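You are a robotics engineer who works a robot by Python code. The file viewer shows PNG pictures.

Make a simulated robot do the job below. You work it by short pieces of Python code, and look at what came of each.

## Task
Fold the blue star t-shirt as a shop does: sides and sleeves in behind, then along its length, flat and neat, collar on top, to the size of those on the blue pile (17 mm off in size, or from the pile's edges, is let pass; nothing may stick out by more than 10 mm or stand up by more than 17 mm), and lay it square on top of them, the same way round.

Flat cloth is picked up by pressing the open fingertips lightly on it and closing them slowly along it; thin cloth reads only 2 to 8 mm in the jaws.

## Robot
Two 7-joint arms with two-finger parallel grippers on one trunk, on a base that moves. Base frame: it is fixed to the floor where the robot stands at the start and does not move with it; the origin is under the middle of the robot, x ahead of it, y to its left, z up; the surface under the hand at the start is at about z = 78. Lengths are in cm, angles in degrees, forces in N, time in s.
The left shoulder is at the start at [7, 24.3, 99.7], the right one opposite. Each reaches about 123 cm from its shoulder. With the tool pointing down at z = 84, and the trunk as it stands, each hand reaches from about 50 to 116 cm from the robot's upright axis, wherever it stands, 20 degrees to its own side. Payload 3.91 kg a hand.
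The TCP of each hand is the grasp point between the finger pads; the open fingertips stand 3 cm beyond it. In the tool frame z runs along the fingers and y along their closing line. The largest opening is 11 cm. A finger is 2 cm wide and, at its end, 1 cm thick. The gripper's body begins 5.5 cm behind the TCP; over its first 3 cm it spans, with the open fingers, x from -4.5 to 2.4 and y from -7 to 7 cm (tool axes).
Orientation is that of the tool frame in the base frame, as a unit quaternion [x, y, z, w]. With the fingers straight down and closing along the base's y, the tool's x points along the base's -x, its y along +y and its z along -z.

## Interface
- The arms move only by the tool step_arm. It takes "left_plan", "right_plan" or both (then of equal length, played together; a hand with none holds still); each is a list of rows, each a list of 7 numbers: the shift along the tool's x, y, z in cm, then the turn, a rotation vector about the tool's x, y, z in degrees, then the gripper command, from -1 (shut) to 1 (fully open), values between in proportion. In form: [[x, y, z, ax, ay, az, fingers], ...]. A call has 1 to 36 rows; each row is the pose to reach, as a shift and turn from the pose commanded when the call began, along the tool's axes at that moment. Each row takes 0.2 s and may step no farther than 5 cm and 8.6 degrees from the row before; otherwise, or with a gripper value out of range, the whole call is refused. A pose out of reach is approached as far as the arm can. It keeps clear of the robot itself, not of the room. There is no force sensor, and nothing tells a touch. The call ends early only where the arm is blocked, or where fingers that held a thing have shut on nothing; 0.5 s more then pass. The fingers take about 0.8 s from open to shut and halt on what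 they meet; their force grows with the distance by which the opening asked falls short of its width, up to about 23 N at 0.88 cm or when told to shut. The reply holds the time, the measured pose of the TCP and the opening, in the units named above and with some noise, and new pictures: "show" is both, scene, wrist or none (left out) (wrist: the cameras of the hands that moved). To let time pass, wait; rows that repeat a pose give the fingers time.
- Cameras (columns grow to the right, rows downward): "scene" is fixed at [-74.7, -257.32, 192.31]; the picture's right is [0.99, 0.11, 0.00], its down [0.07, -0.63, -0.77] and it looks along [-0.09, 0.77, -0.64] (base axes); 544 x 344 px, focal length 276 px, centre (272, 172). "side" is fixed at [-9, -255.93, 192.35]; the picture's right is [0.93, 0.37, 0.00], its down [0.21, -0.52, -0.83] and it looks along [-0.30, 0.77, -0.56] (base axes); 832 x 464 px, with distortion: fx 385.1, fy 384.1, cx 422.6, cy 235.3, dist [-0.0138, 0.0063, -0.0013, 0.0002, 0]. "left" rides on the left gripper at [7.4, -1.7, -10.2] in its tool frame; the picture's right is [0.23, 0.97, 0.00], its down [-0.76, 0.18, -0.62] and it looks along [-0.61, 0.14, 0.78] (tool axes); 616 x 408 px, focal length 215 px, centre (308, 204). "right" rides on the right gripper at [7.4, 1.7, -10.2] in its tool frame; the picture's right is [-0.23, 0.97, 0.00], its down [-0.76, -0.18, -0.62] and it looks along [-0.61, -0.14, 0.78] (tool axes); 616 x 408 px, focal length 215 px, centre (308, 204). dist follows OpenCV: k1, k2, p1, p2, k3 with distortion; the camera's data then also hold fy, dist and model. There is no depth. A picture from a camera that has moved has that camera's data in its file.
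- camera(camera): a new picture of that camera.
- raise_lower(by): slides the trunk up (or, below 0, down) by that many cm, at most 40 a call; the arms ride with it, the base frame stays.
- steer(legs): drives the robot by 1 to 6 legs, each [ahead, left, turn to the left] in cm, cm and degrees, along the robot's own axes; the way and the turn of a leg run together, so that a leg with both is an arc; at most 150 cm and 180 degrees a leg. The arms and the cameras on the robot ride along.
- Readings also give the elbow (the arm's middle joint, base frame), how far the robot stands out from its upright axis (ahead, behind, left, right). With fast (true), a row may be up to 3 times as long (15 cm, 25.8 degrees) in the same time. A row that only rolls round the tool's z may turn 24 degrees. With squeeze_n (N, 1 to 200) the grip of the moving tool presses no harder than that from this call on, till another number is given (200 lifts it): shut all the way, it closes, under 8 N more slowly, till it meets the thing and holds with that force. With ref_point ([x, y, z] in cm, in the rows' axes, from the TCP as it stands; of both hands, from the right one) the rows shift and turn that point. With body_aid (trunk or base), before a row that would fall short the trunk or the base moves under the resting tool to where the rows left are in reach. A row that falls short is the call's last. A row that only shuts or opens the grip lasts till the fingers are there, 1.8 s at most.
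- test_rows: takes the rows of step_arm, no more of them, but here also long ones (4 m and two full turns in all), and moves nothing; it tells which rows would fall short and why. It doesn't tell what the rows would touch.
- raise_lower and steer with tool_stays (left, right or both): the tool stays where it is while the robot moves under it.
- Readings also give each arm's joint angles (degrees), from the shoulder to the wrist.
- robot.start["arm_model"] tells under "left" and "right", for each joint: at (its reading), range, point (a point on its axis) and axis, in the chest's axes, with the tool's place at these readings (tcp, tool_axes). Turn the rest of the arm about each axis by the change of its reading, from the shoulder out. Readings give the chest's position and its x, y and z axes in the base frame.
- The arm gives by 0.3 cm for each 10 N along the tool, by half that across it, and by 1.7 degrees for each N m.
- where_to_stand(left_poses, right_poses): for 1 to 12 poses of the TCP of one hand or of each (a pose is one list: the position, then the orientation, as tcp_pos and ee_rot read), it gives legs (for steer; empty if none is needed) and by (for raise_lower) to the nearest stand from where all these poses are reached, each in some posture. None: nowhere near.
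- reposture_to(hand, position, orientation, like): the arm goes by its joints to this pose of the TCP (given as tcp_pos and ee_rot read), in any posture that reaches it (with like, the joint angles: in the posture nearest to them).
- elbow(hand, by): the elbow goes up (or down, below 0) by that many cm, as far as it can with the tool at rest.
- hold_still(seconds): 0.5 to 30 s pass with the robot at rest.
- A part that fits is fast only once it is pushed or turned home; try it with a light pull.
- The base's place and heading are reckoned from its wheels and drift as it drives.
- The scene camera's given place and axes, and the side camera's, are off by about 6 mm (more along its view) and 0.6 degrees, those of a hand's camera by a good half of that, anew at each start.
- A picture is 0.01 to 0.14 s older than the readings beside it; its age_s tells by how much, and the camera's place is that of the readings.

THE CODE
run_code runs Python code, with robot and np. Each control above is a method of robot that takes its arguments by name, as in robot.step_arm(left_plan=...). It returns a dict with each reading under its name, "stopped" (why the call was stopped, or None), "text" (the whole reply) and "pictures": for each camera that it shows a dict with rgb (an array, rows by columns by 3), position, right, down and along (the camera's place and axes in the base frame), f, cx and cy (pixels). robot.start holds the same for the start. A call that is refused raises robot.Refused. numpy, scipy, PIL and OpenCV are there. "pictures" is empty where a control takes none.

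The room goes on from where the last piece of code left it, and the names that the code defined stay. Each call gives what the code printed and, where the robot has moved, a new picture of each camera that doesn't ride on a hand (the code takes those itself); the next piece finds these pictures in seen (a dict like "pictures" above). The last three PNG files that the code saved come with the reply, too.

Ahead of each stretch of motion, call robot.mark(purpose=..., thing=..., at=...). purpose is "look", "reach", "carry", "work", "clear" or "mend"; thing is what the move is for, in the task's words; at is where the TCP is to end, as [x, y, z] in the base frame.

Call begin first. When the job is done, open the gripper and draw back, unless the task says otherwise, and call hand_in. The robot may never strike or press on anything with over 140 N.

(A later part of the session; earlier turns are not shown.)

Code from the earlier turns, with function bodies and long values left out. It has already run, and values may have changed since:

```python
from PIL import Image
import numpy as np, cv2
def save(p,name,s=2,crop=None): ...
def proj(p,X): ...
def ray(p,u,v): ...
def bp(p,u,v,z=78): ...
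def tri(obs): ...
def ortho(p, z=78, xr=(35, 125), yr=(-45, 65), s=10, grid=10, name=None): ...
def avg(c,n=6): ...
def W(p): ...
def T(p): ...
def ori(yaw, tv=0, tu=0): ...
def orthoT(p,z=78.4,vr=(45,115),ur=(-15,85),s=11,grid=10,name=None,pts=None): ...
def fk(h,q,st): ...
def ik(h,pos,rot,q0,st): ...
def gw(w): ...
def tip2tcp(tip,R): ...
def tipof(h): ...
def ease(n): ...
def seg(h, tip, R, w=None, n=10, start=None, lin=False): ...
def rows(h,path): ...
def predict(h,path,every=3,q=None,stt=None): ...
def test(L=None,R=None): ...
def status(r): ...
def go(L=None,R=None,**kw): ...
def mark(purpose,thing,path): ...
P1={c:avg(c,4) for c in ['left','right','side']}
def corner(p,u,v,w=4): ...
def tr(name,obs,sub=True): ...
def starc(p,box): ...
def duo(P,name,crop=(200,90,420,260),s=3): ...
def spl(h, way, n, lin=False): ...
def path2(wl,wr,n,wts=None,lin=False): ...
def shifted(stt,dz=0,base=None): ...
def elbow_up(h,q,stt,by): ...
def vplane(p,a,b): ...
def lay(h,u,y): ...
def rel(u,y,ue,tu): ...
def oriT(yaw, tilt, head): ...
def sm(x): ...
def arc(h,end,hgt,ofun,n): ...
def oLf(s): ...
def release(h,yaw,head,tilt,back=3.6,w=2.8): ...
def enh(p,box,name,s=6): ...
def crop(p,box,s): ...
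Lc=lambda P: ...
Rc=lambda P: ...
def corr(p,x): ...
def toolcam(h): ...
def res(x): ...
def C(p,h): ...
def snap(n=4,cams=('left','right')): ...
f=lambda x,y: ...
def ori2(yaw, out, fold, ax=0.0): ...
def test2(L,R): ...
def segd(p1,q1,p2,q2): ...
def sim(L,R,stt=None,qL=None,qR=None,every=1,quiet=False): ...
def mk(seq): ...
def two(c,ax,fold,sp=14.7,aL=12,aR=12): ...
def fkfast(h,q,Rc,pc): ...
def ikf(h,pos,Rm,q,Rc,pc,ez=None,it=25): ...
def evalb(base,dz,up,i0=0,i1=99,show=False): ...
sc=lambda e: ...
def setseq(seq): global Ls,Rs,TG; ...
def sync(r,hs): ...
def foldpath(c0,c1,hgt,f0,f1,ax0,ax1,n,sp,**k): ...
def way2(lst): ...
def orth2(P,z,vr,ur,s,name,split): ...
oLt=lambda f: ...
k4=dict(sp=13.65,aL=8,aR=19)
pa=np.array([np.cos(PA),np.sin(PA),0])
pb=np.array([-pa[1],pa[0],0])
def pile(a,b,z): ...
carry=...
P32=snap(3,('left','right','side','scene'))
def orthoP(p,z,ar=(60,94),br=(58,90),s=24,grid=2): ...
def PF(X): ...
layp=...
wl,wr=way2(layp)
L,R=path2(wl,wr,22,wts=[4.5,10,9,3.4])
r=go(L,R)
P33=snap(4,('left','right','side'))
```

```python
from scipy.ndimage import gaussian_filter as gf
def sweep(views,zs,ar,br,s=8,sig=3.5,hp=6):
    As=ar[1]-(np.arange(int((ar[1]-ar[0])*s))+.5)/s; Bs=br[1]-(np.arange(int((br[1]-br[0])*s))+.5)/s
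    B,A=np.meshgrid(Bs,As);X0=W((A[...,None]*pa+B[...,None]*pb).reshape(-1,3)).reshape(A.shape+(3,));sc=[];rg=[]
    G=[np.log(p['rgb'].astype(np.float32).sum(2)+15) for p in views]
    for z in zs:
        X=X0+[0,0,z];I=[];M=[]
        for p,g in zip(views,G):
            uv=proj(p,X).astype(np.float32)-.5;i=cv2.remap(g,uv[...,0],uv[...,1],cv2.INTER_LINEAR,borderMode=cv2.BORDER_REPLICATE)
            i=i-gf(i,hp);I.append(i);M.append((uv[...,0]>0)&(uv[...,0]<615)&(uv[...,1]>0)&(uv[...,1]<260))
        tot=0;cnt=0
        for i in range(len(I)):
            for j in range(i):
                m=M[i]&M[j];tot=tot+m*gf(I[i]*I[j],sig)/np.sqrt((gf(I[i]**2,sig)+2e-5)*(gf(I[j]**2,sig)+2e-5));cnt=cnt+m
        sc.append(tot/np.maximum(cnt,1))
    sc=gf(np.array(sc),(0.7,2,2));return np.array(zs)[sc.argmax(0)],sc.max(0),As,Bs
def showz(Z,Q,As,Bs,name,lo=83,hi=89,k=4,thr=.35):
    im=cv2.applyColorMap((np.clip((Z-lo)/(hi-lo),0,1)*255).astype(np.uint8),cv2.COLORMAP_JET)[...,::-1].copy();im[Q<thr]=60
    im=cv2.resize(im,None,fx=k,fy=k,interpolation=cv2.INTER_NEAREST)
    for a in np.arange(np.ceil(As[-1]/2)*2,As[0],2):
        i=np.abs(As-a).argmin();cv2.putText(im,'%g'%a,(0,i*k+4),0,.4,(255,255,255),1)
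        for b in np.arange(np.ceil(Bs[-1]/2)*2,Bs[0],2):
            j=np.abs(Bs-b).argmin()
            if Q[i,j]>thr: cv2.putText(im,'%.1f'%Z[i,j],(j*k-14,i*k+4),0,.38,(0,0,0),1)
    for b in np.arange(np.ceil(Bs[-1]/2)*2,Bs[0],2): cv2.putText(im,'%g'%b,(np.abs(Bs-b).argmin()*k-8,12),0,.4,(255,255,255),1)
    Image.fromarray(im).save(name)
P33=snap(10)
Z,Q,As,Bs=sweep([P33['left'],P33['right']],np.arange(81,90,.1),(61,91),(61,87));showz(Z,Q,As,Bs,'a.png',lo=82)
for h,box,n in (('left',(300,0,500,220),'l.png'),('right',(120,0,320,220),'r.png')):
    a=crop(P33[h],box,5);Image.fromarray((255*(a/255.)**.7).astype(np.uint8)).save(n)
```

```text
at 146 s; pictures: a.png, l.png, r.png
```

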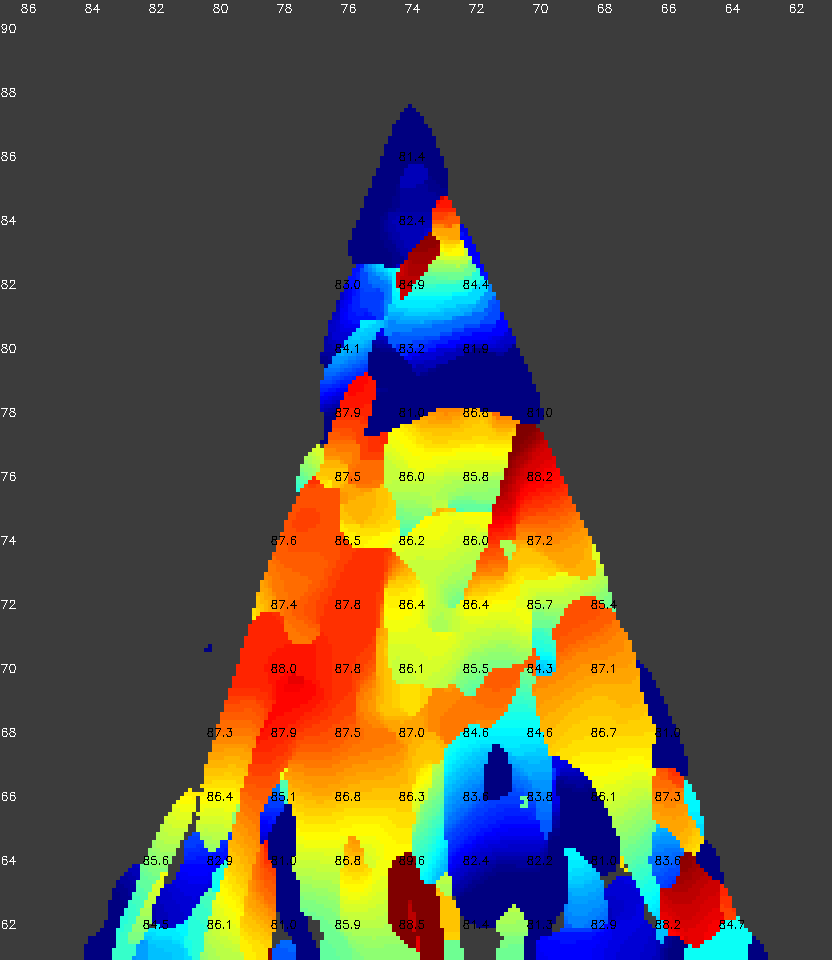

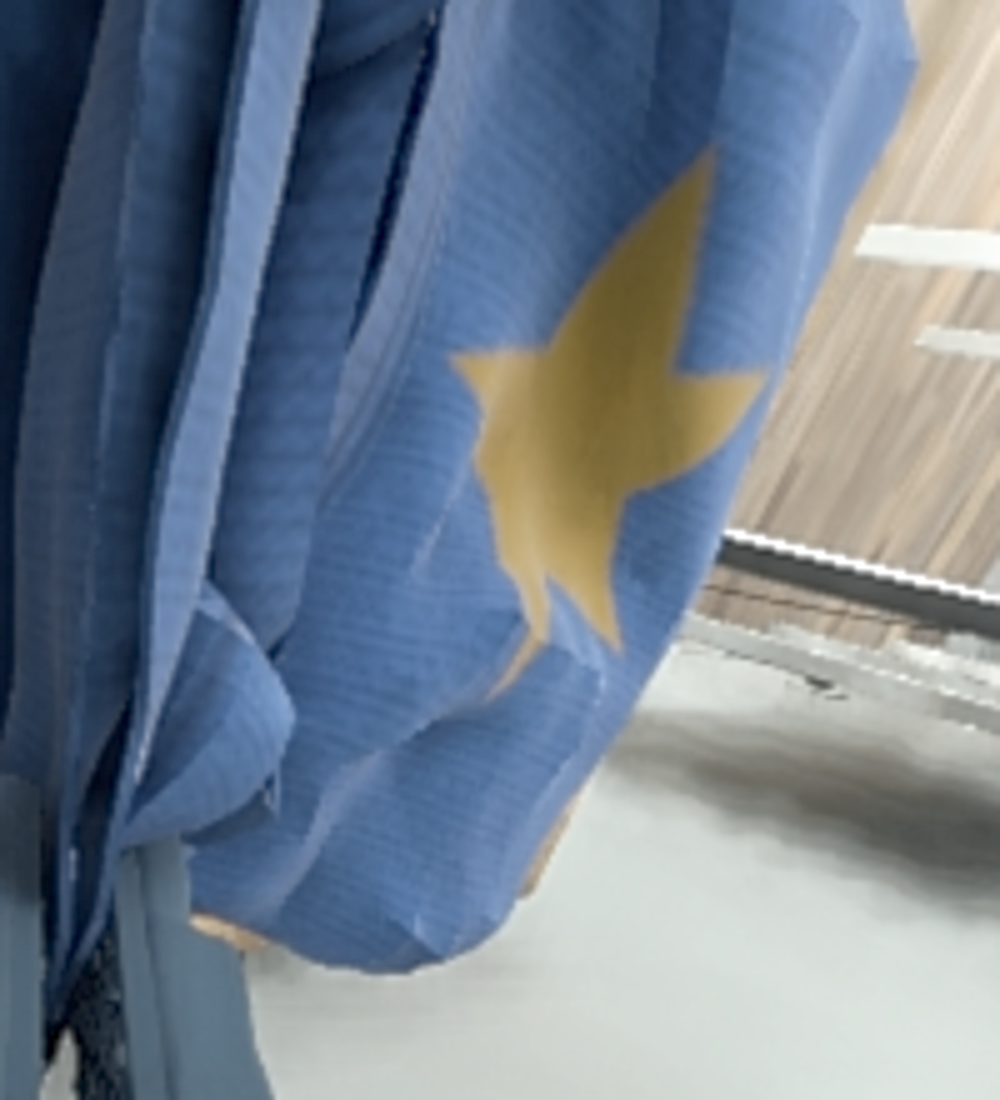

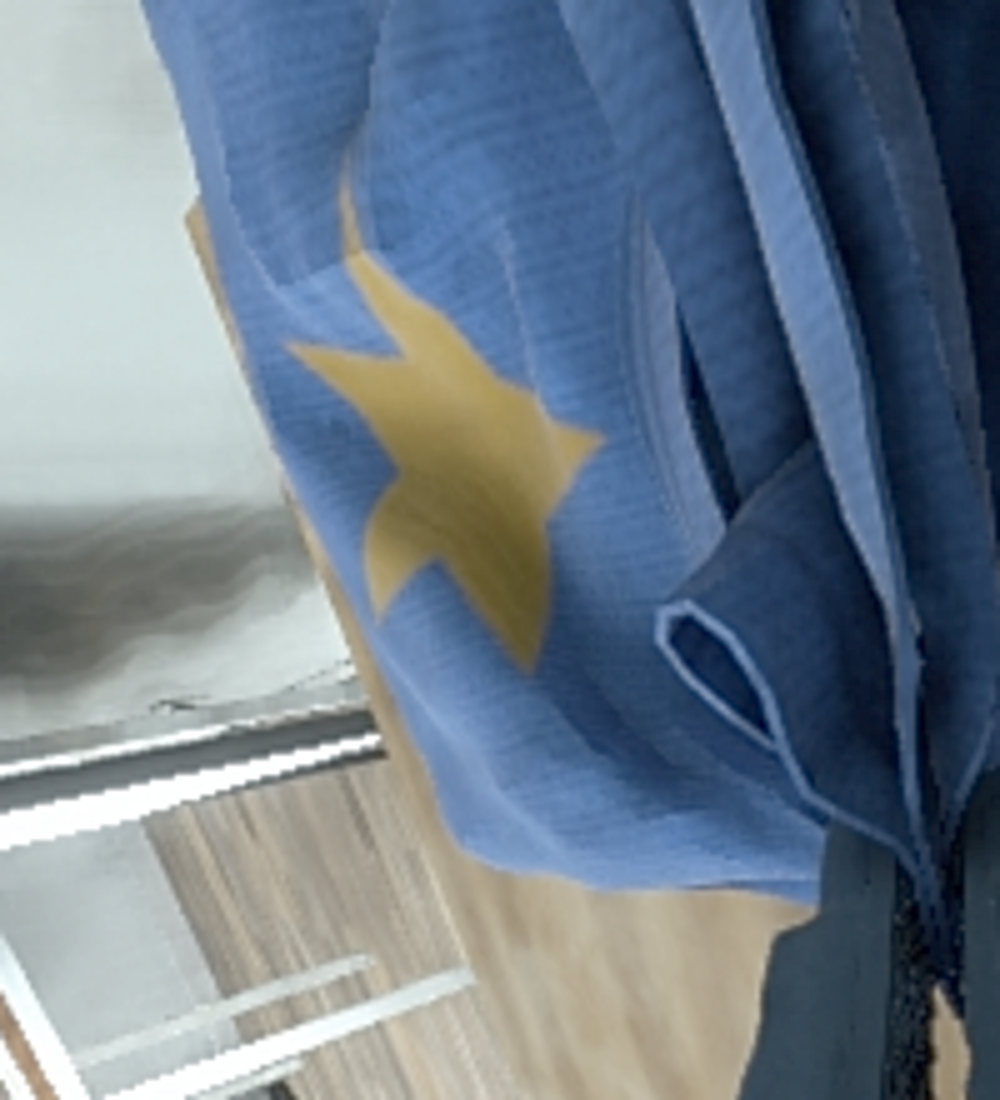

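```python
wl,wr=way2([(pile(82.4,73.3,85.8),91,37,None,k4),(pile(83.6,73.2,85.0),91.5,38,None,k4)]);L,R=path2(wl,wr,7)
print(test2(L,R))
mark('carry','folded blue star t-shirt',L)
r=go(L,R)
P34=snap(6,('left','right','side','scene'));duo(P34,'l.png',(100,0,520,270),2)
Image.fromarray(np.hstack([crop(P34['side'],(710,160,770,200),12),crop(P34['scene'],(458,70,506,102),15)])).save('s.png')
Image.fromarray(np.hstack([orthoP(P34['left'],86,s=22),orthoP(P34['right'],86,s=22)])).save('a.png')
for h in ['left','right']: print(PF(T(P34[h]['position'])).round(1))
```

```text
every row is in reach
t 147.7 stopped: None
left tip [89.17 72.62 85.12] d [-0.14 -0.07  0.12] drot 0.2 w 0.7 q [  89   26 -120   36  -65  110 -100] elb [ 56.  60. 118.]
right tip [89.61 59.12 84.95] d [-0.06  0.07 -0.05] drot 0.4 w 0.65 q [ 77 -14 -82  27 -64  86 -29] elb [ 74.  10. 109.]
[93.2 75.7 94.7]
[94.2 70.1 95.5]
at 148 s; pictures: scene, side, l.png, s.png, a.png
```

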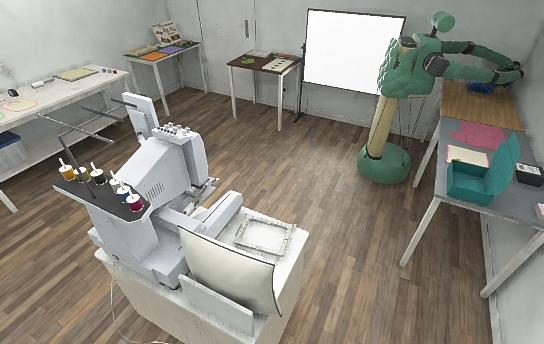

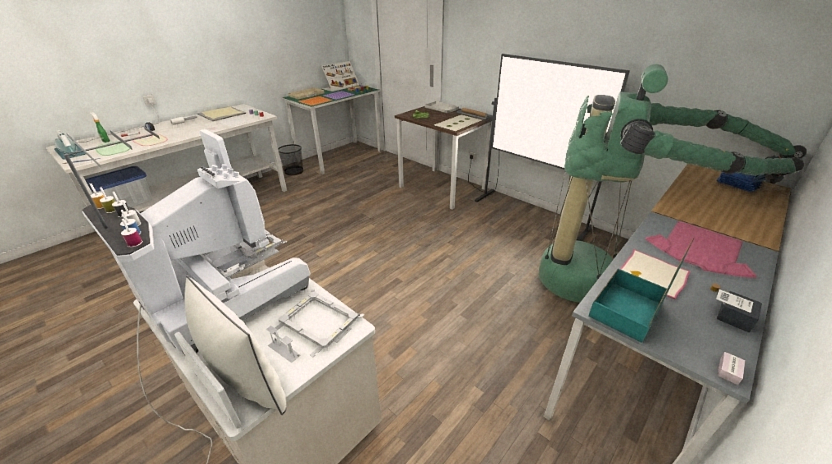

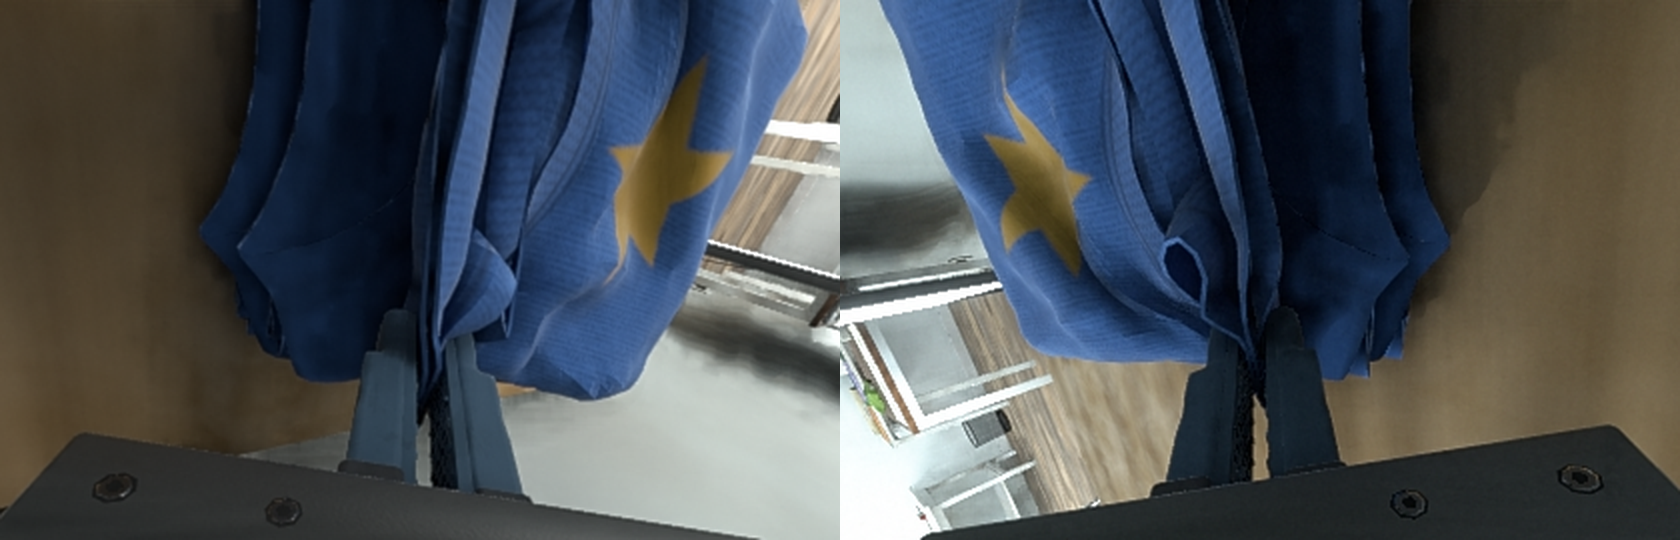

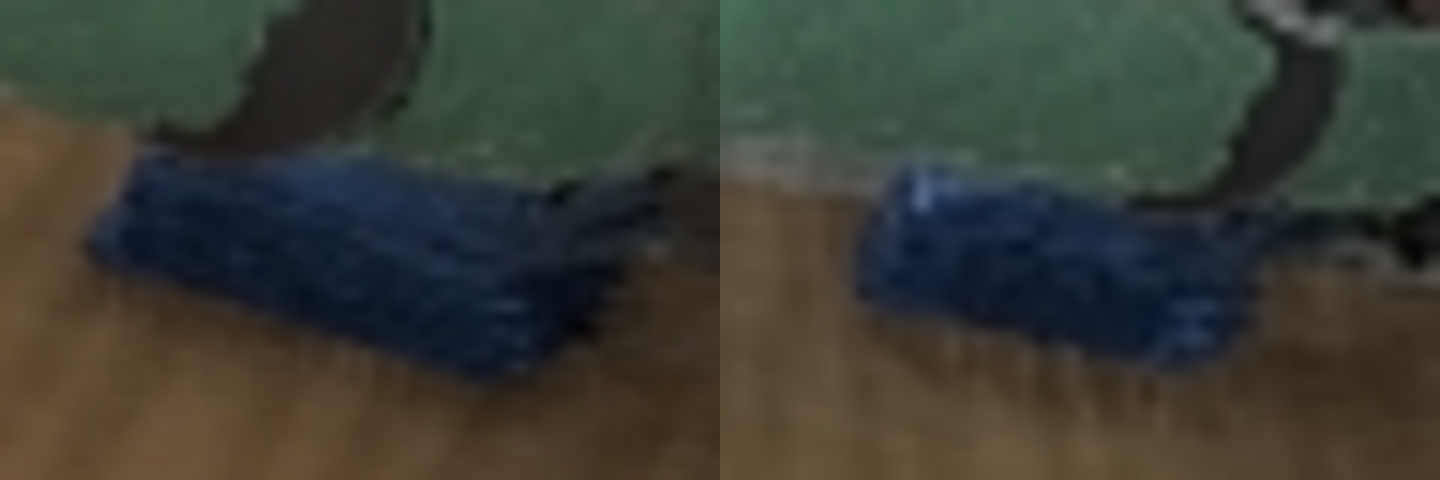

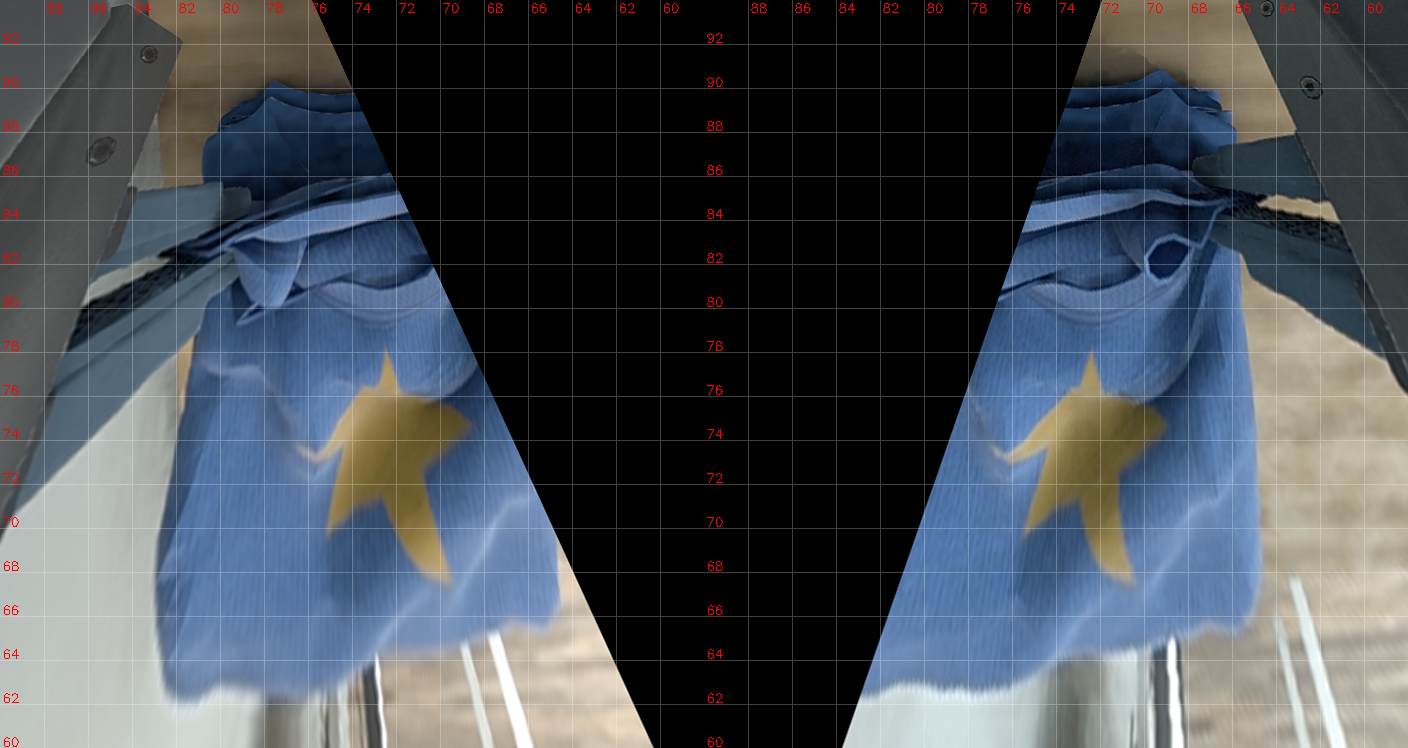

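```python
AXp=91.5;d=np.array([np.cos(np.radians(AXp-90)),np.sin(np.radians(AXp-90)),0])
c=pile(83.6,73.2,85.0);c1=c+1.5*(-d*np.cos(np.radians(38))+[0,0,np.sin(np.radians(38))])
k5=dict(sp=16,aL=6,aR=17)
wl,wr=way2([(c1,AXp,38,3.7,k4),(c1+d*2.3+[0,0,-.1],AXp,33,3.7,k4),(c1+d*4.8+[0,0,.6],AXp,26,3.7,k4),(c1+d*5.2+[0,0,5],AXp-1,16,5,k4),(pile(81,71.5,100),86,4,10,k5)])
L1,R1=path2(wl[:1],wr[:1],4)
L,R=path2(wl,wr,24,wts=[3,4,4,7,12]);print(test2(L,R));sim(L,R,every=4)
mark('clear','folded blue star t-shirt',L)
r=go(L1,R1)
L,R=path2(wl[1:],wr[1:],18,wts=[4,4,7,12])
r=go(L,R)
P35=snap(8,('left','right','side'));duo(P35,'l.png',(100,0,520,270),2);save(P35['side'],'s.png',14,(705,150,785,205))
Image.fromarray(np.hstack([orthoP(P35['left'],85.3,s=22),orthoP(P35['right'],85.3,s=22)])).save('a.png')
for h in ['left','right']: print(PF(T(P35[h]['position'])).round(1))
```

```text
every row is in reach
3 [88. 73. 86.] [  89   27 -120   37  -65  110  -99] [ 55.  62. 117.] 0.0 | [ 77 -12 -82  31 -64  85 -27] [ 75.  10. 109.] 0.0 d 21.6
7 [92. 73. 86.] [  89   26 -118   33  -65  105 -101] [ 57.  61. 117.] 0.0 | [ 79 -14 -84  26 -67  83 -31] [ 74.  11. 110.] 0.0 d 21.6
11 [93. 73. 89.] [  93   30 -116   42  -65   97  -98] [ 54.  64. 121.] 0.0 | [ 82 -10 -87  37 -72  77 -26] [ 77.   8. 113.] 0.0 d 22.2
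15 [93. 73. 93.] [  97   36 -115   53  -67   91  -96] [ 49.  67. 124.] 0.0 | [ 86  -6 -90  48 -76  73 -17] [ 79.   5. 116.] 0.0 d 22.5
19 [90. 73. 97.] [ 102   42 -114   64  -69   87  -94] [ 44.  71. 127.] 0.0 | [ 90  -2 -92  60 -80  71  -6] [ 81.   2. 120.] 0.0 d 23.1
23 [ 87.  72. 100.] [ 105   48 -114   72  -71   85  -92] [ 39.  73. 129.] 0.0 | [ 93   0 -93  69 -83  71   2] [ 82.   0. 123.] 0.0 d 23.8
t 149.5 stopped: None
left tip [88.09 72.69 86.  ] d [-0.04  0.03  0.08] drot 0.4 w 3.73 q [  90   29 -120   40  -65  110  -98] elb [ 54.  62. 119.]
right tip [88.49 58.98 85.92] d [ 0.01 -0.04 -0.  ] drot 0.5 w 3.65 q [ 77 -11 -82  33 -64  85 -26] elb [ 75.   9. 109.]
t 153.6 stopped: None
left tip [ 87.24  72.4  100.03] d [-0.08  0.03  0.03] drot 0.1 w 10.03 q [ 107   48 -116   74  -70   85  -92] elb [ 38.  72. 130.]
right tip [86.15 56.47 99.93] d [-0.05  0.06 -0.07] drot 0.2 w 10.03 q [ 94   1 -94  70 -82  70   3] elb [ 81.  -1. 124.]
[ 83.7  73.8 113.4]
[ 83.5  66.6 114.3]
at 154 s; pictures: scene, side, l.png, s.png, a.png
```

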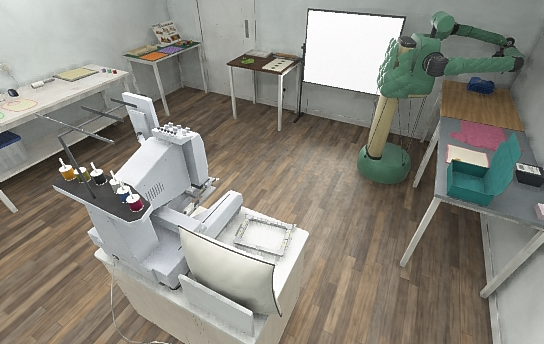

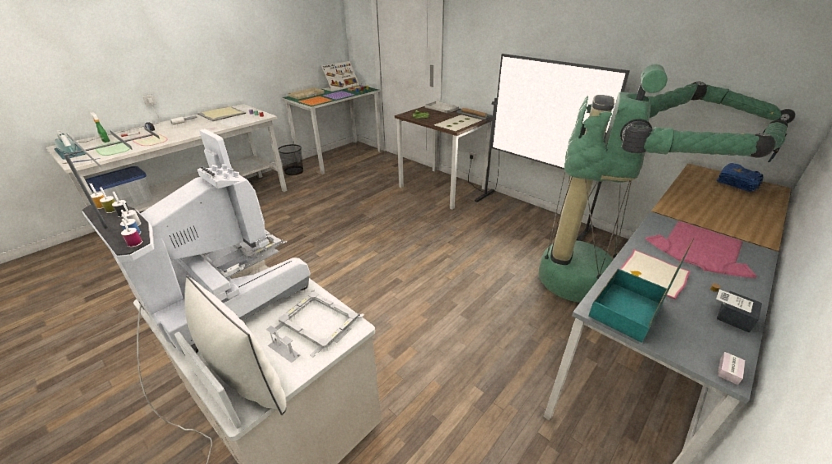

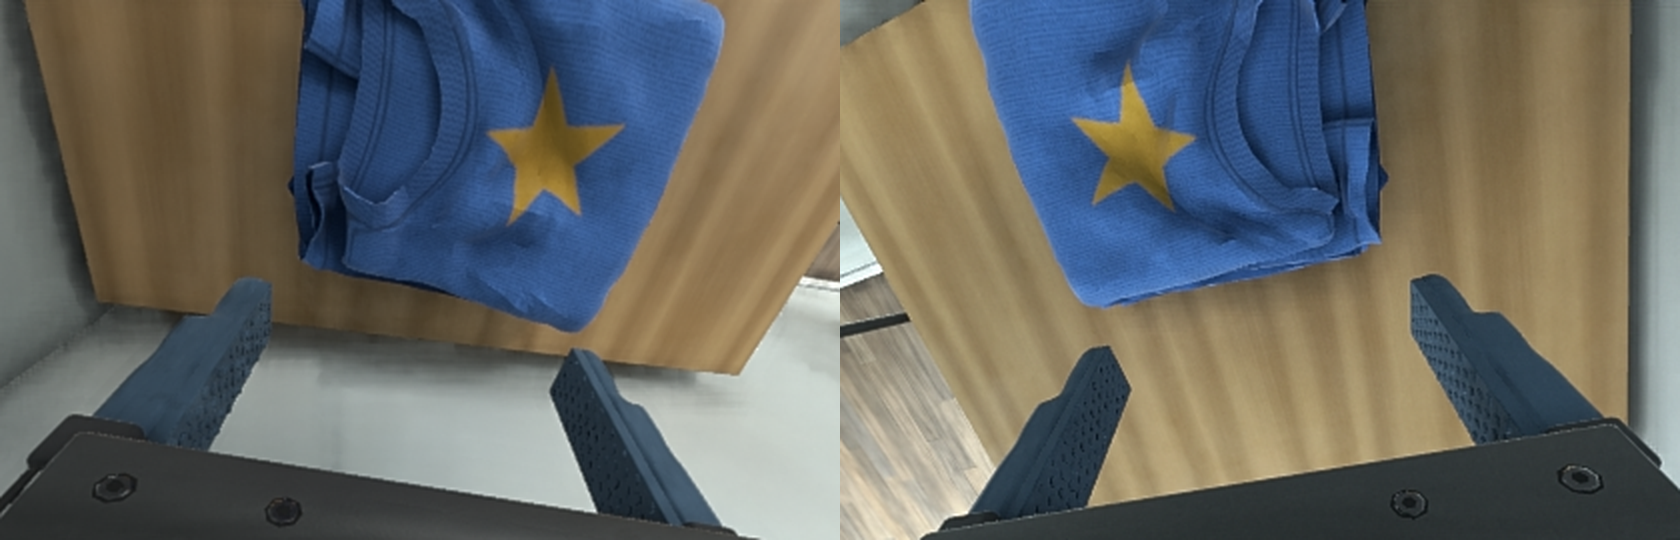

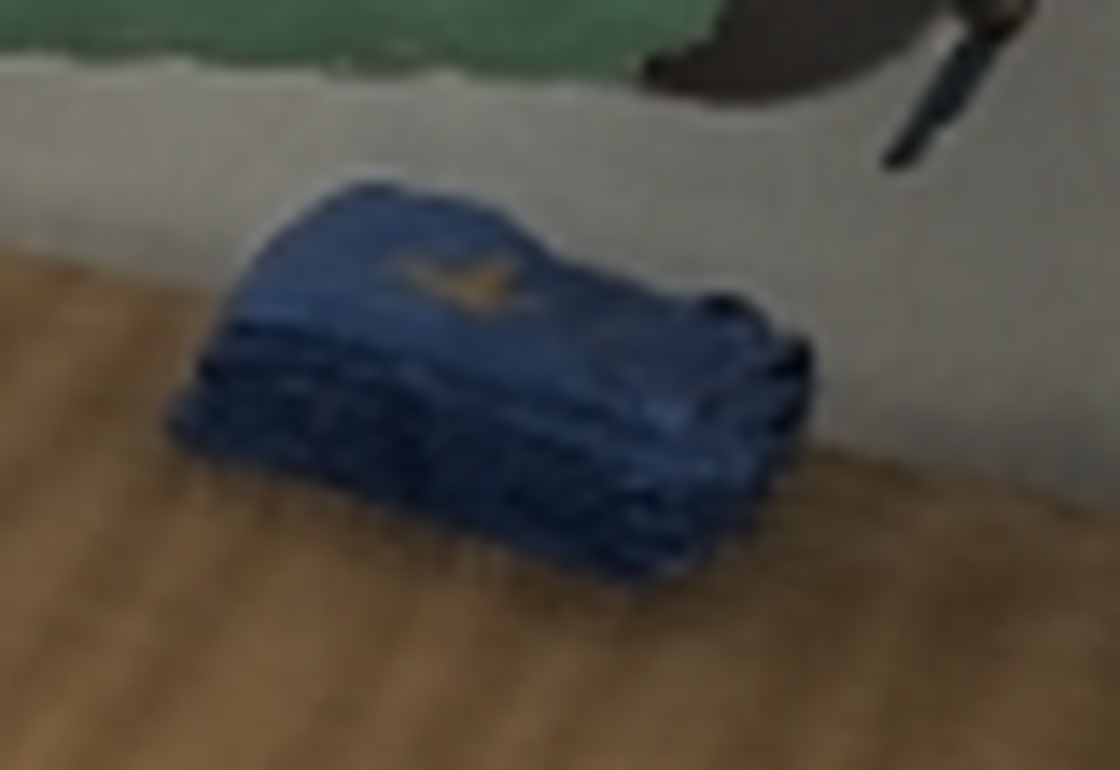

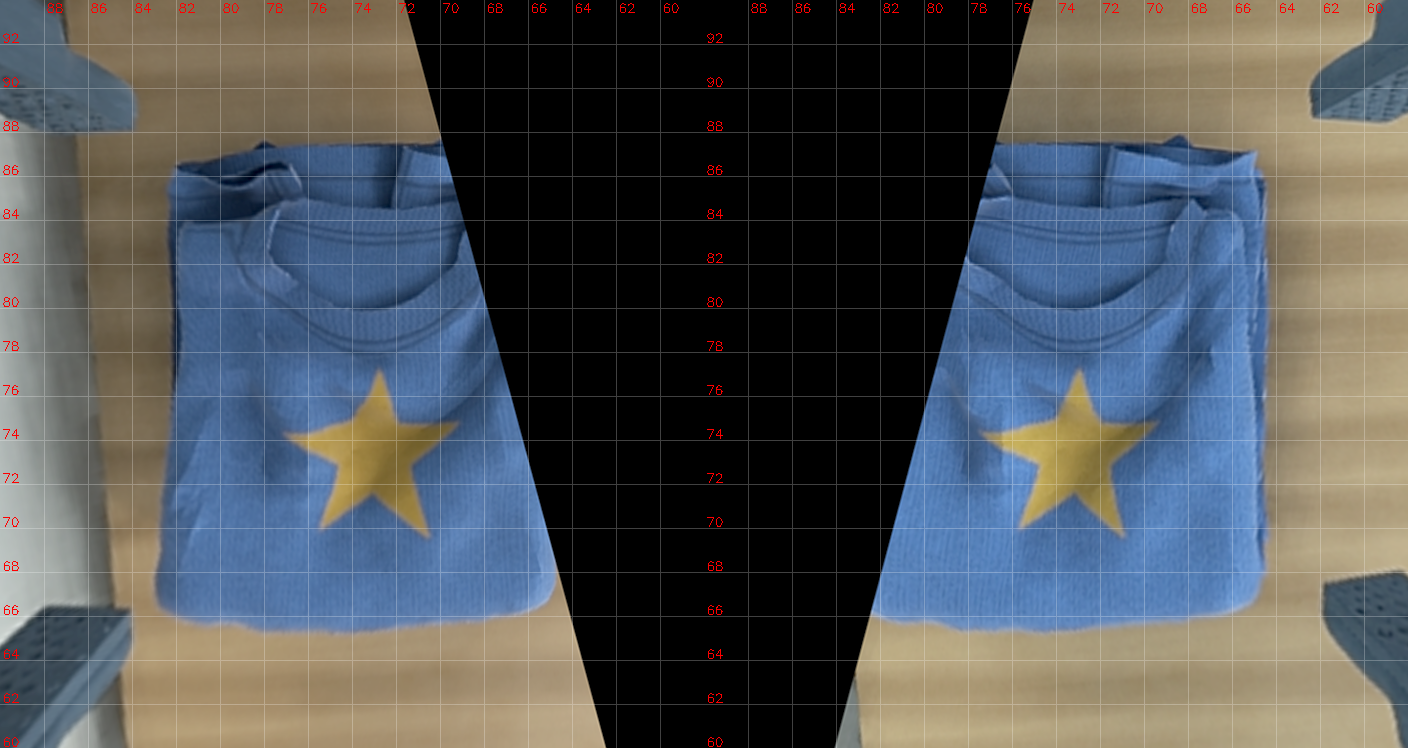

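```python
Z,Q,As,Bs=sweep([P35['left'],P35['right']],np.arange(82,91,.1),(63,90),(62,86),sig=4);showz(Z,Q,As,Bs,'a.png',lo=83,hi=89,k=5)
def big(p,box,s,name,g=.8):
    a=crop(p,box,s);Image.fromarray((255*(a/255.)**g).astype(np.uint8)).save(name)
big(P35['left'],(235,0,475,180),5,'l.png');big(P35['right'],(155,0,385,170),5,'r.png')
```

```text
at 154 s; pictures: a.png, l.png, r.png
```

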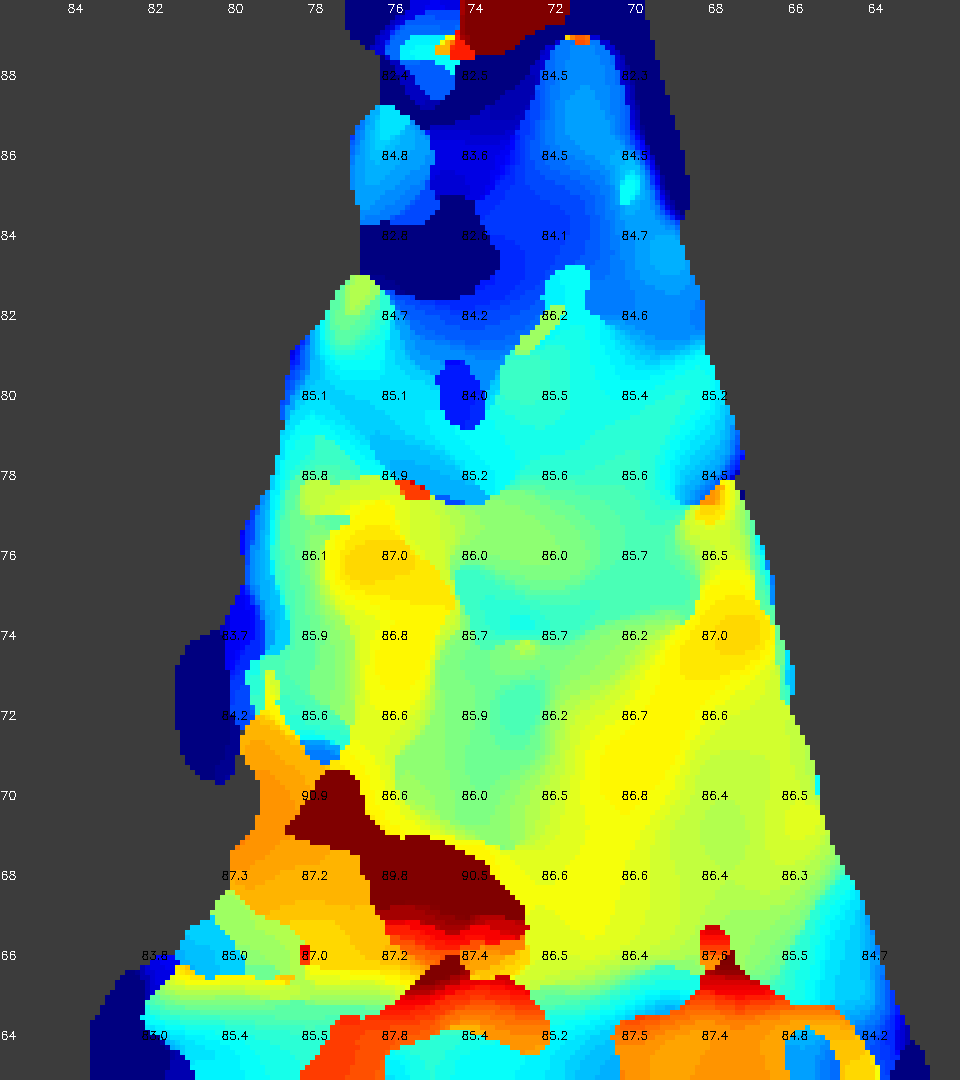

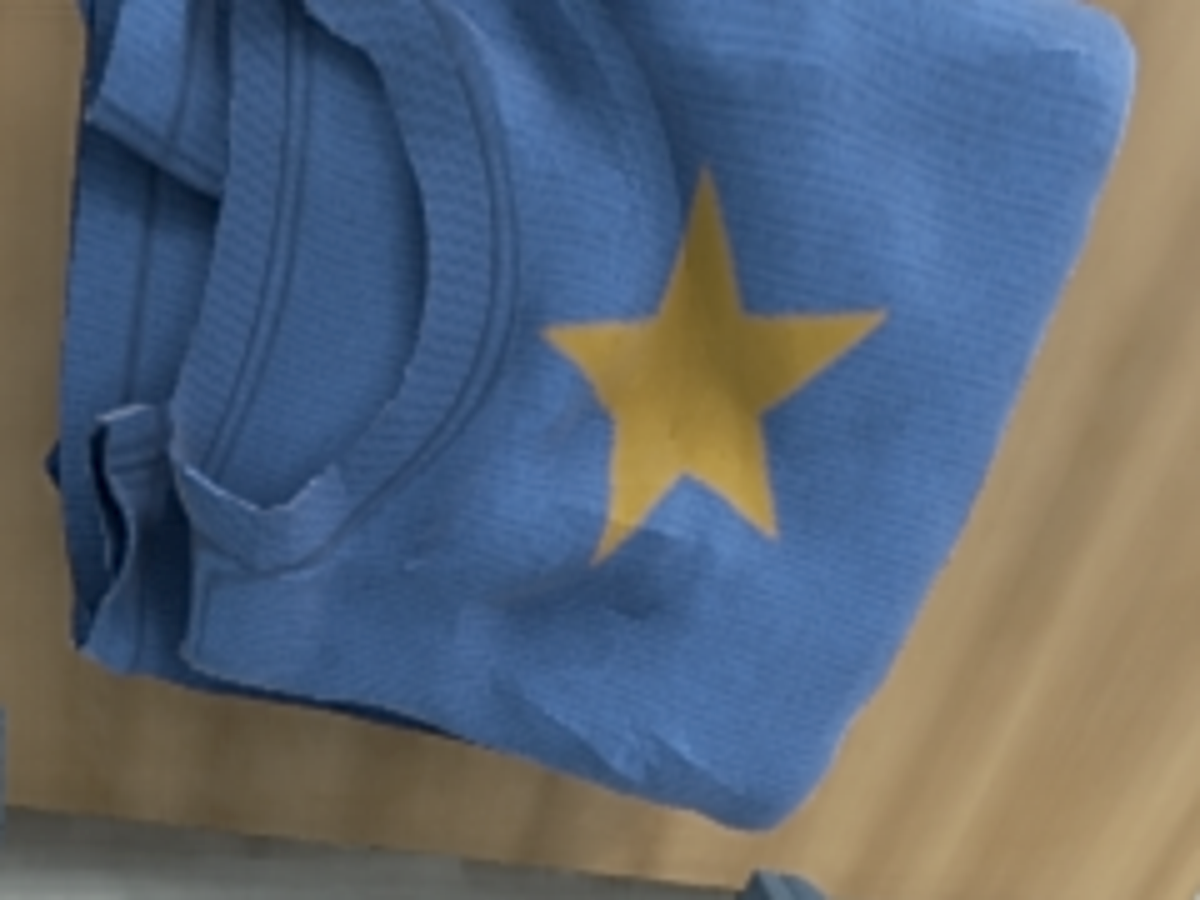

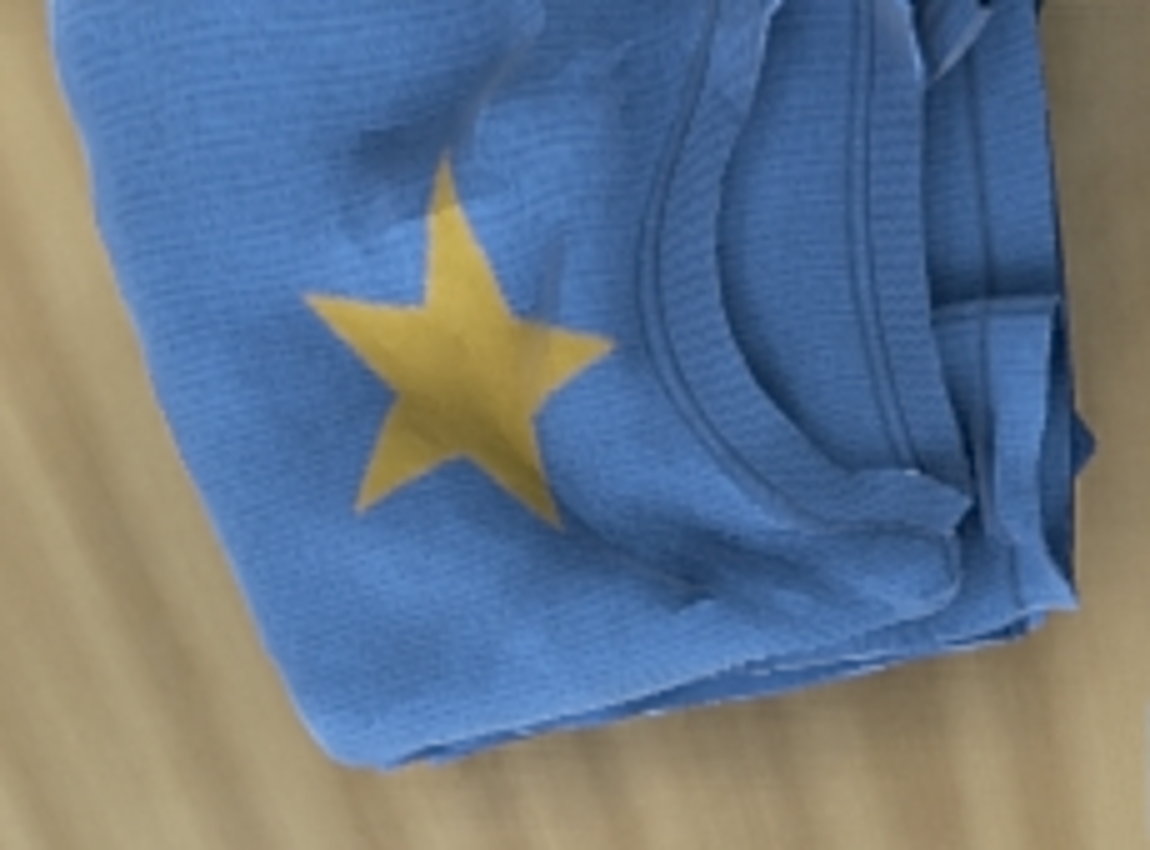

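```python
k6=dict(sp=13.2,aL=10,aR=20);AXp=85.15
wl,wr=way2([(pile(83.0,73.5,88.0),AXp,0,3.4,k6)]);L,R=path2(wl,wr,7)
print(test2(L,R))
mark('mend','shoulders of the folded shirt',L)
r=go(L,R)
P36=snap(8)
big(P36['left'],(200,0,440,220),5,'l.png');big(P36['right'],(180,0,420,220),5,'r.png')
Image.fromarray(np.hstack([orthoP(P36['left'],85,ar=(74,92),br=(71,86),s=44,grid=1),orthoP(P36['right'],85,ar=(74,92),br=(61,76),s=44,grid=1)])).save('a.png')
for h in ['left','right']: print(PF(T(P36[h]['position'])).round(1))
```

```text
every row is in reach
t 155.6 stopped: None
left tip [89.36 72.86 88.03] d [-0.11  0.06  0.03] drot 0.3 w 3.42 q [  97   47 -114   69  -68   75  -97] elb [ 40.  72. 124.]
right tip [88.33 59.68 87.99] d [-0.03  0.04 -0.01] drot 0.5 w 3.42 q [ 88  -3 -99  64 -89  61   1] elb [ 80.   2. 118.]
[ 84.8  75.4 102. ]
[ 84.5  69.2 102.6]
at 156 s; pictures: scene, side, l.png, r.png, a.png
```

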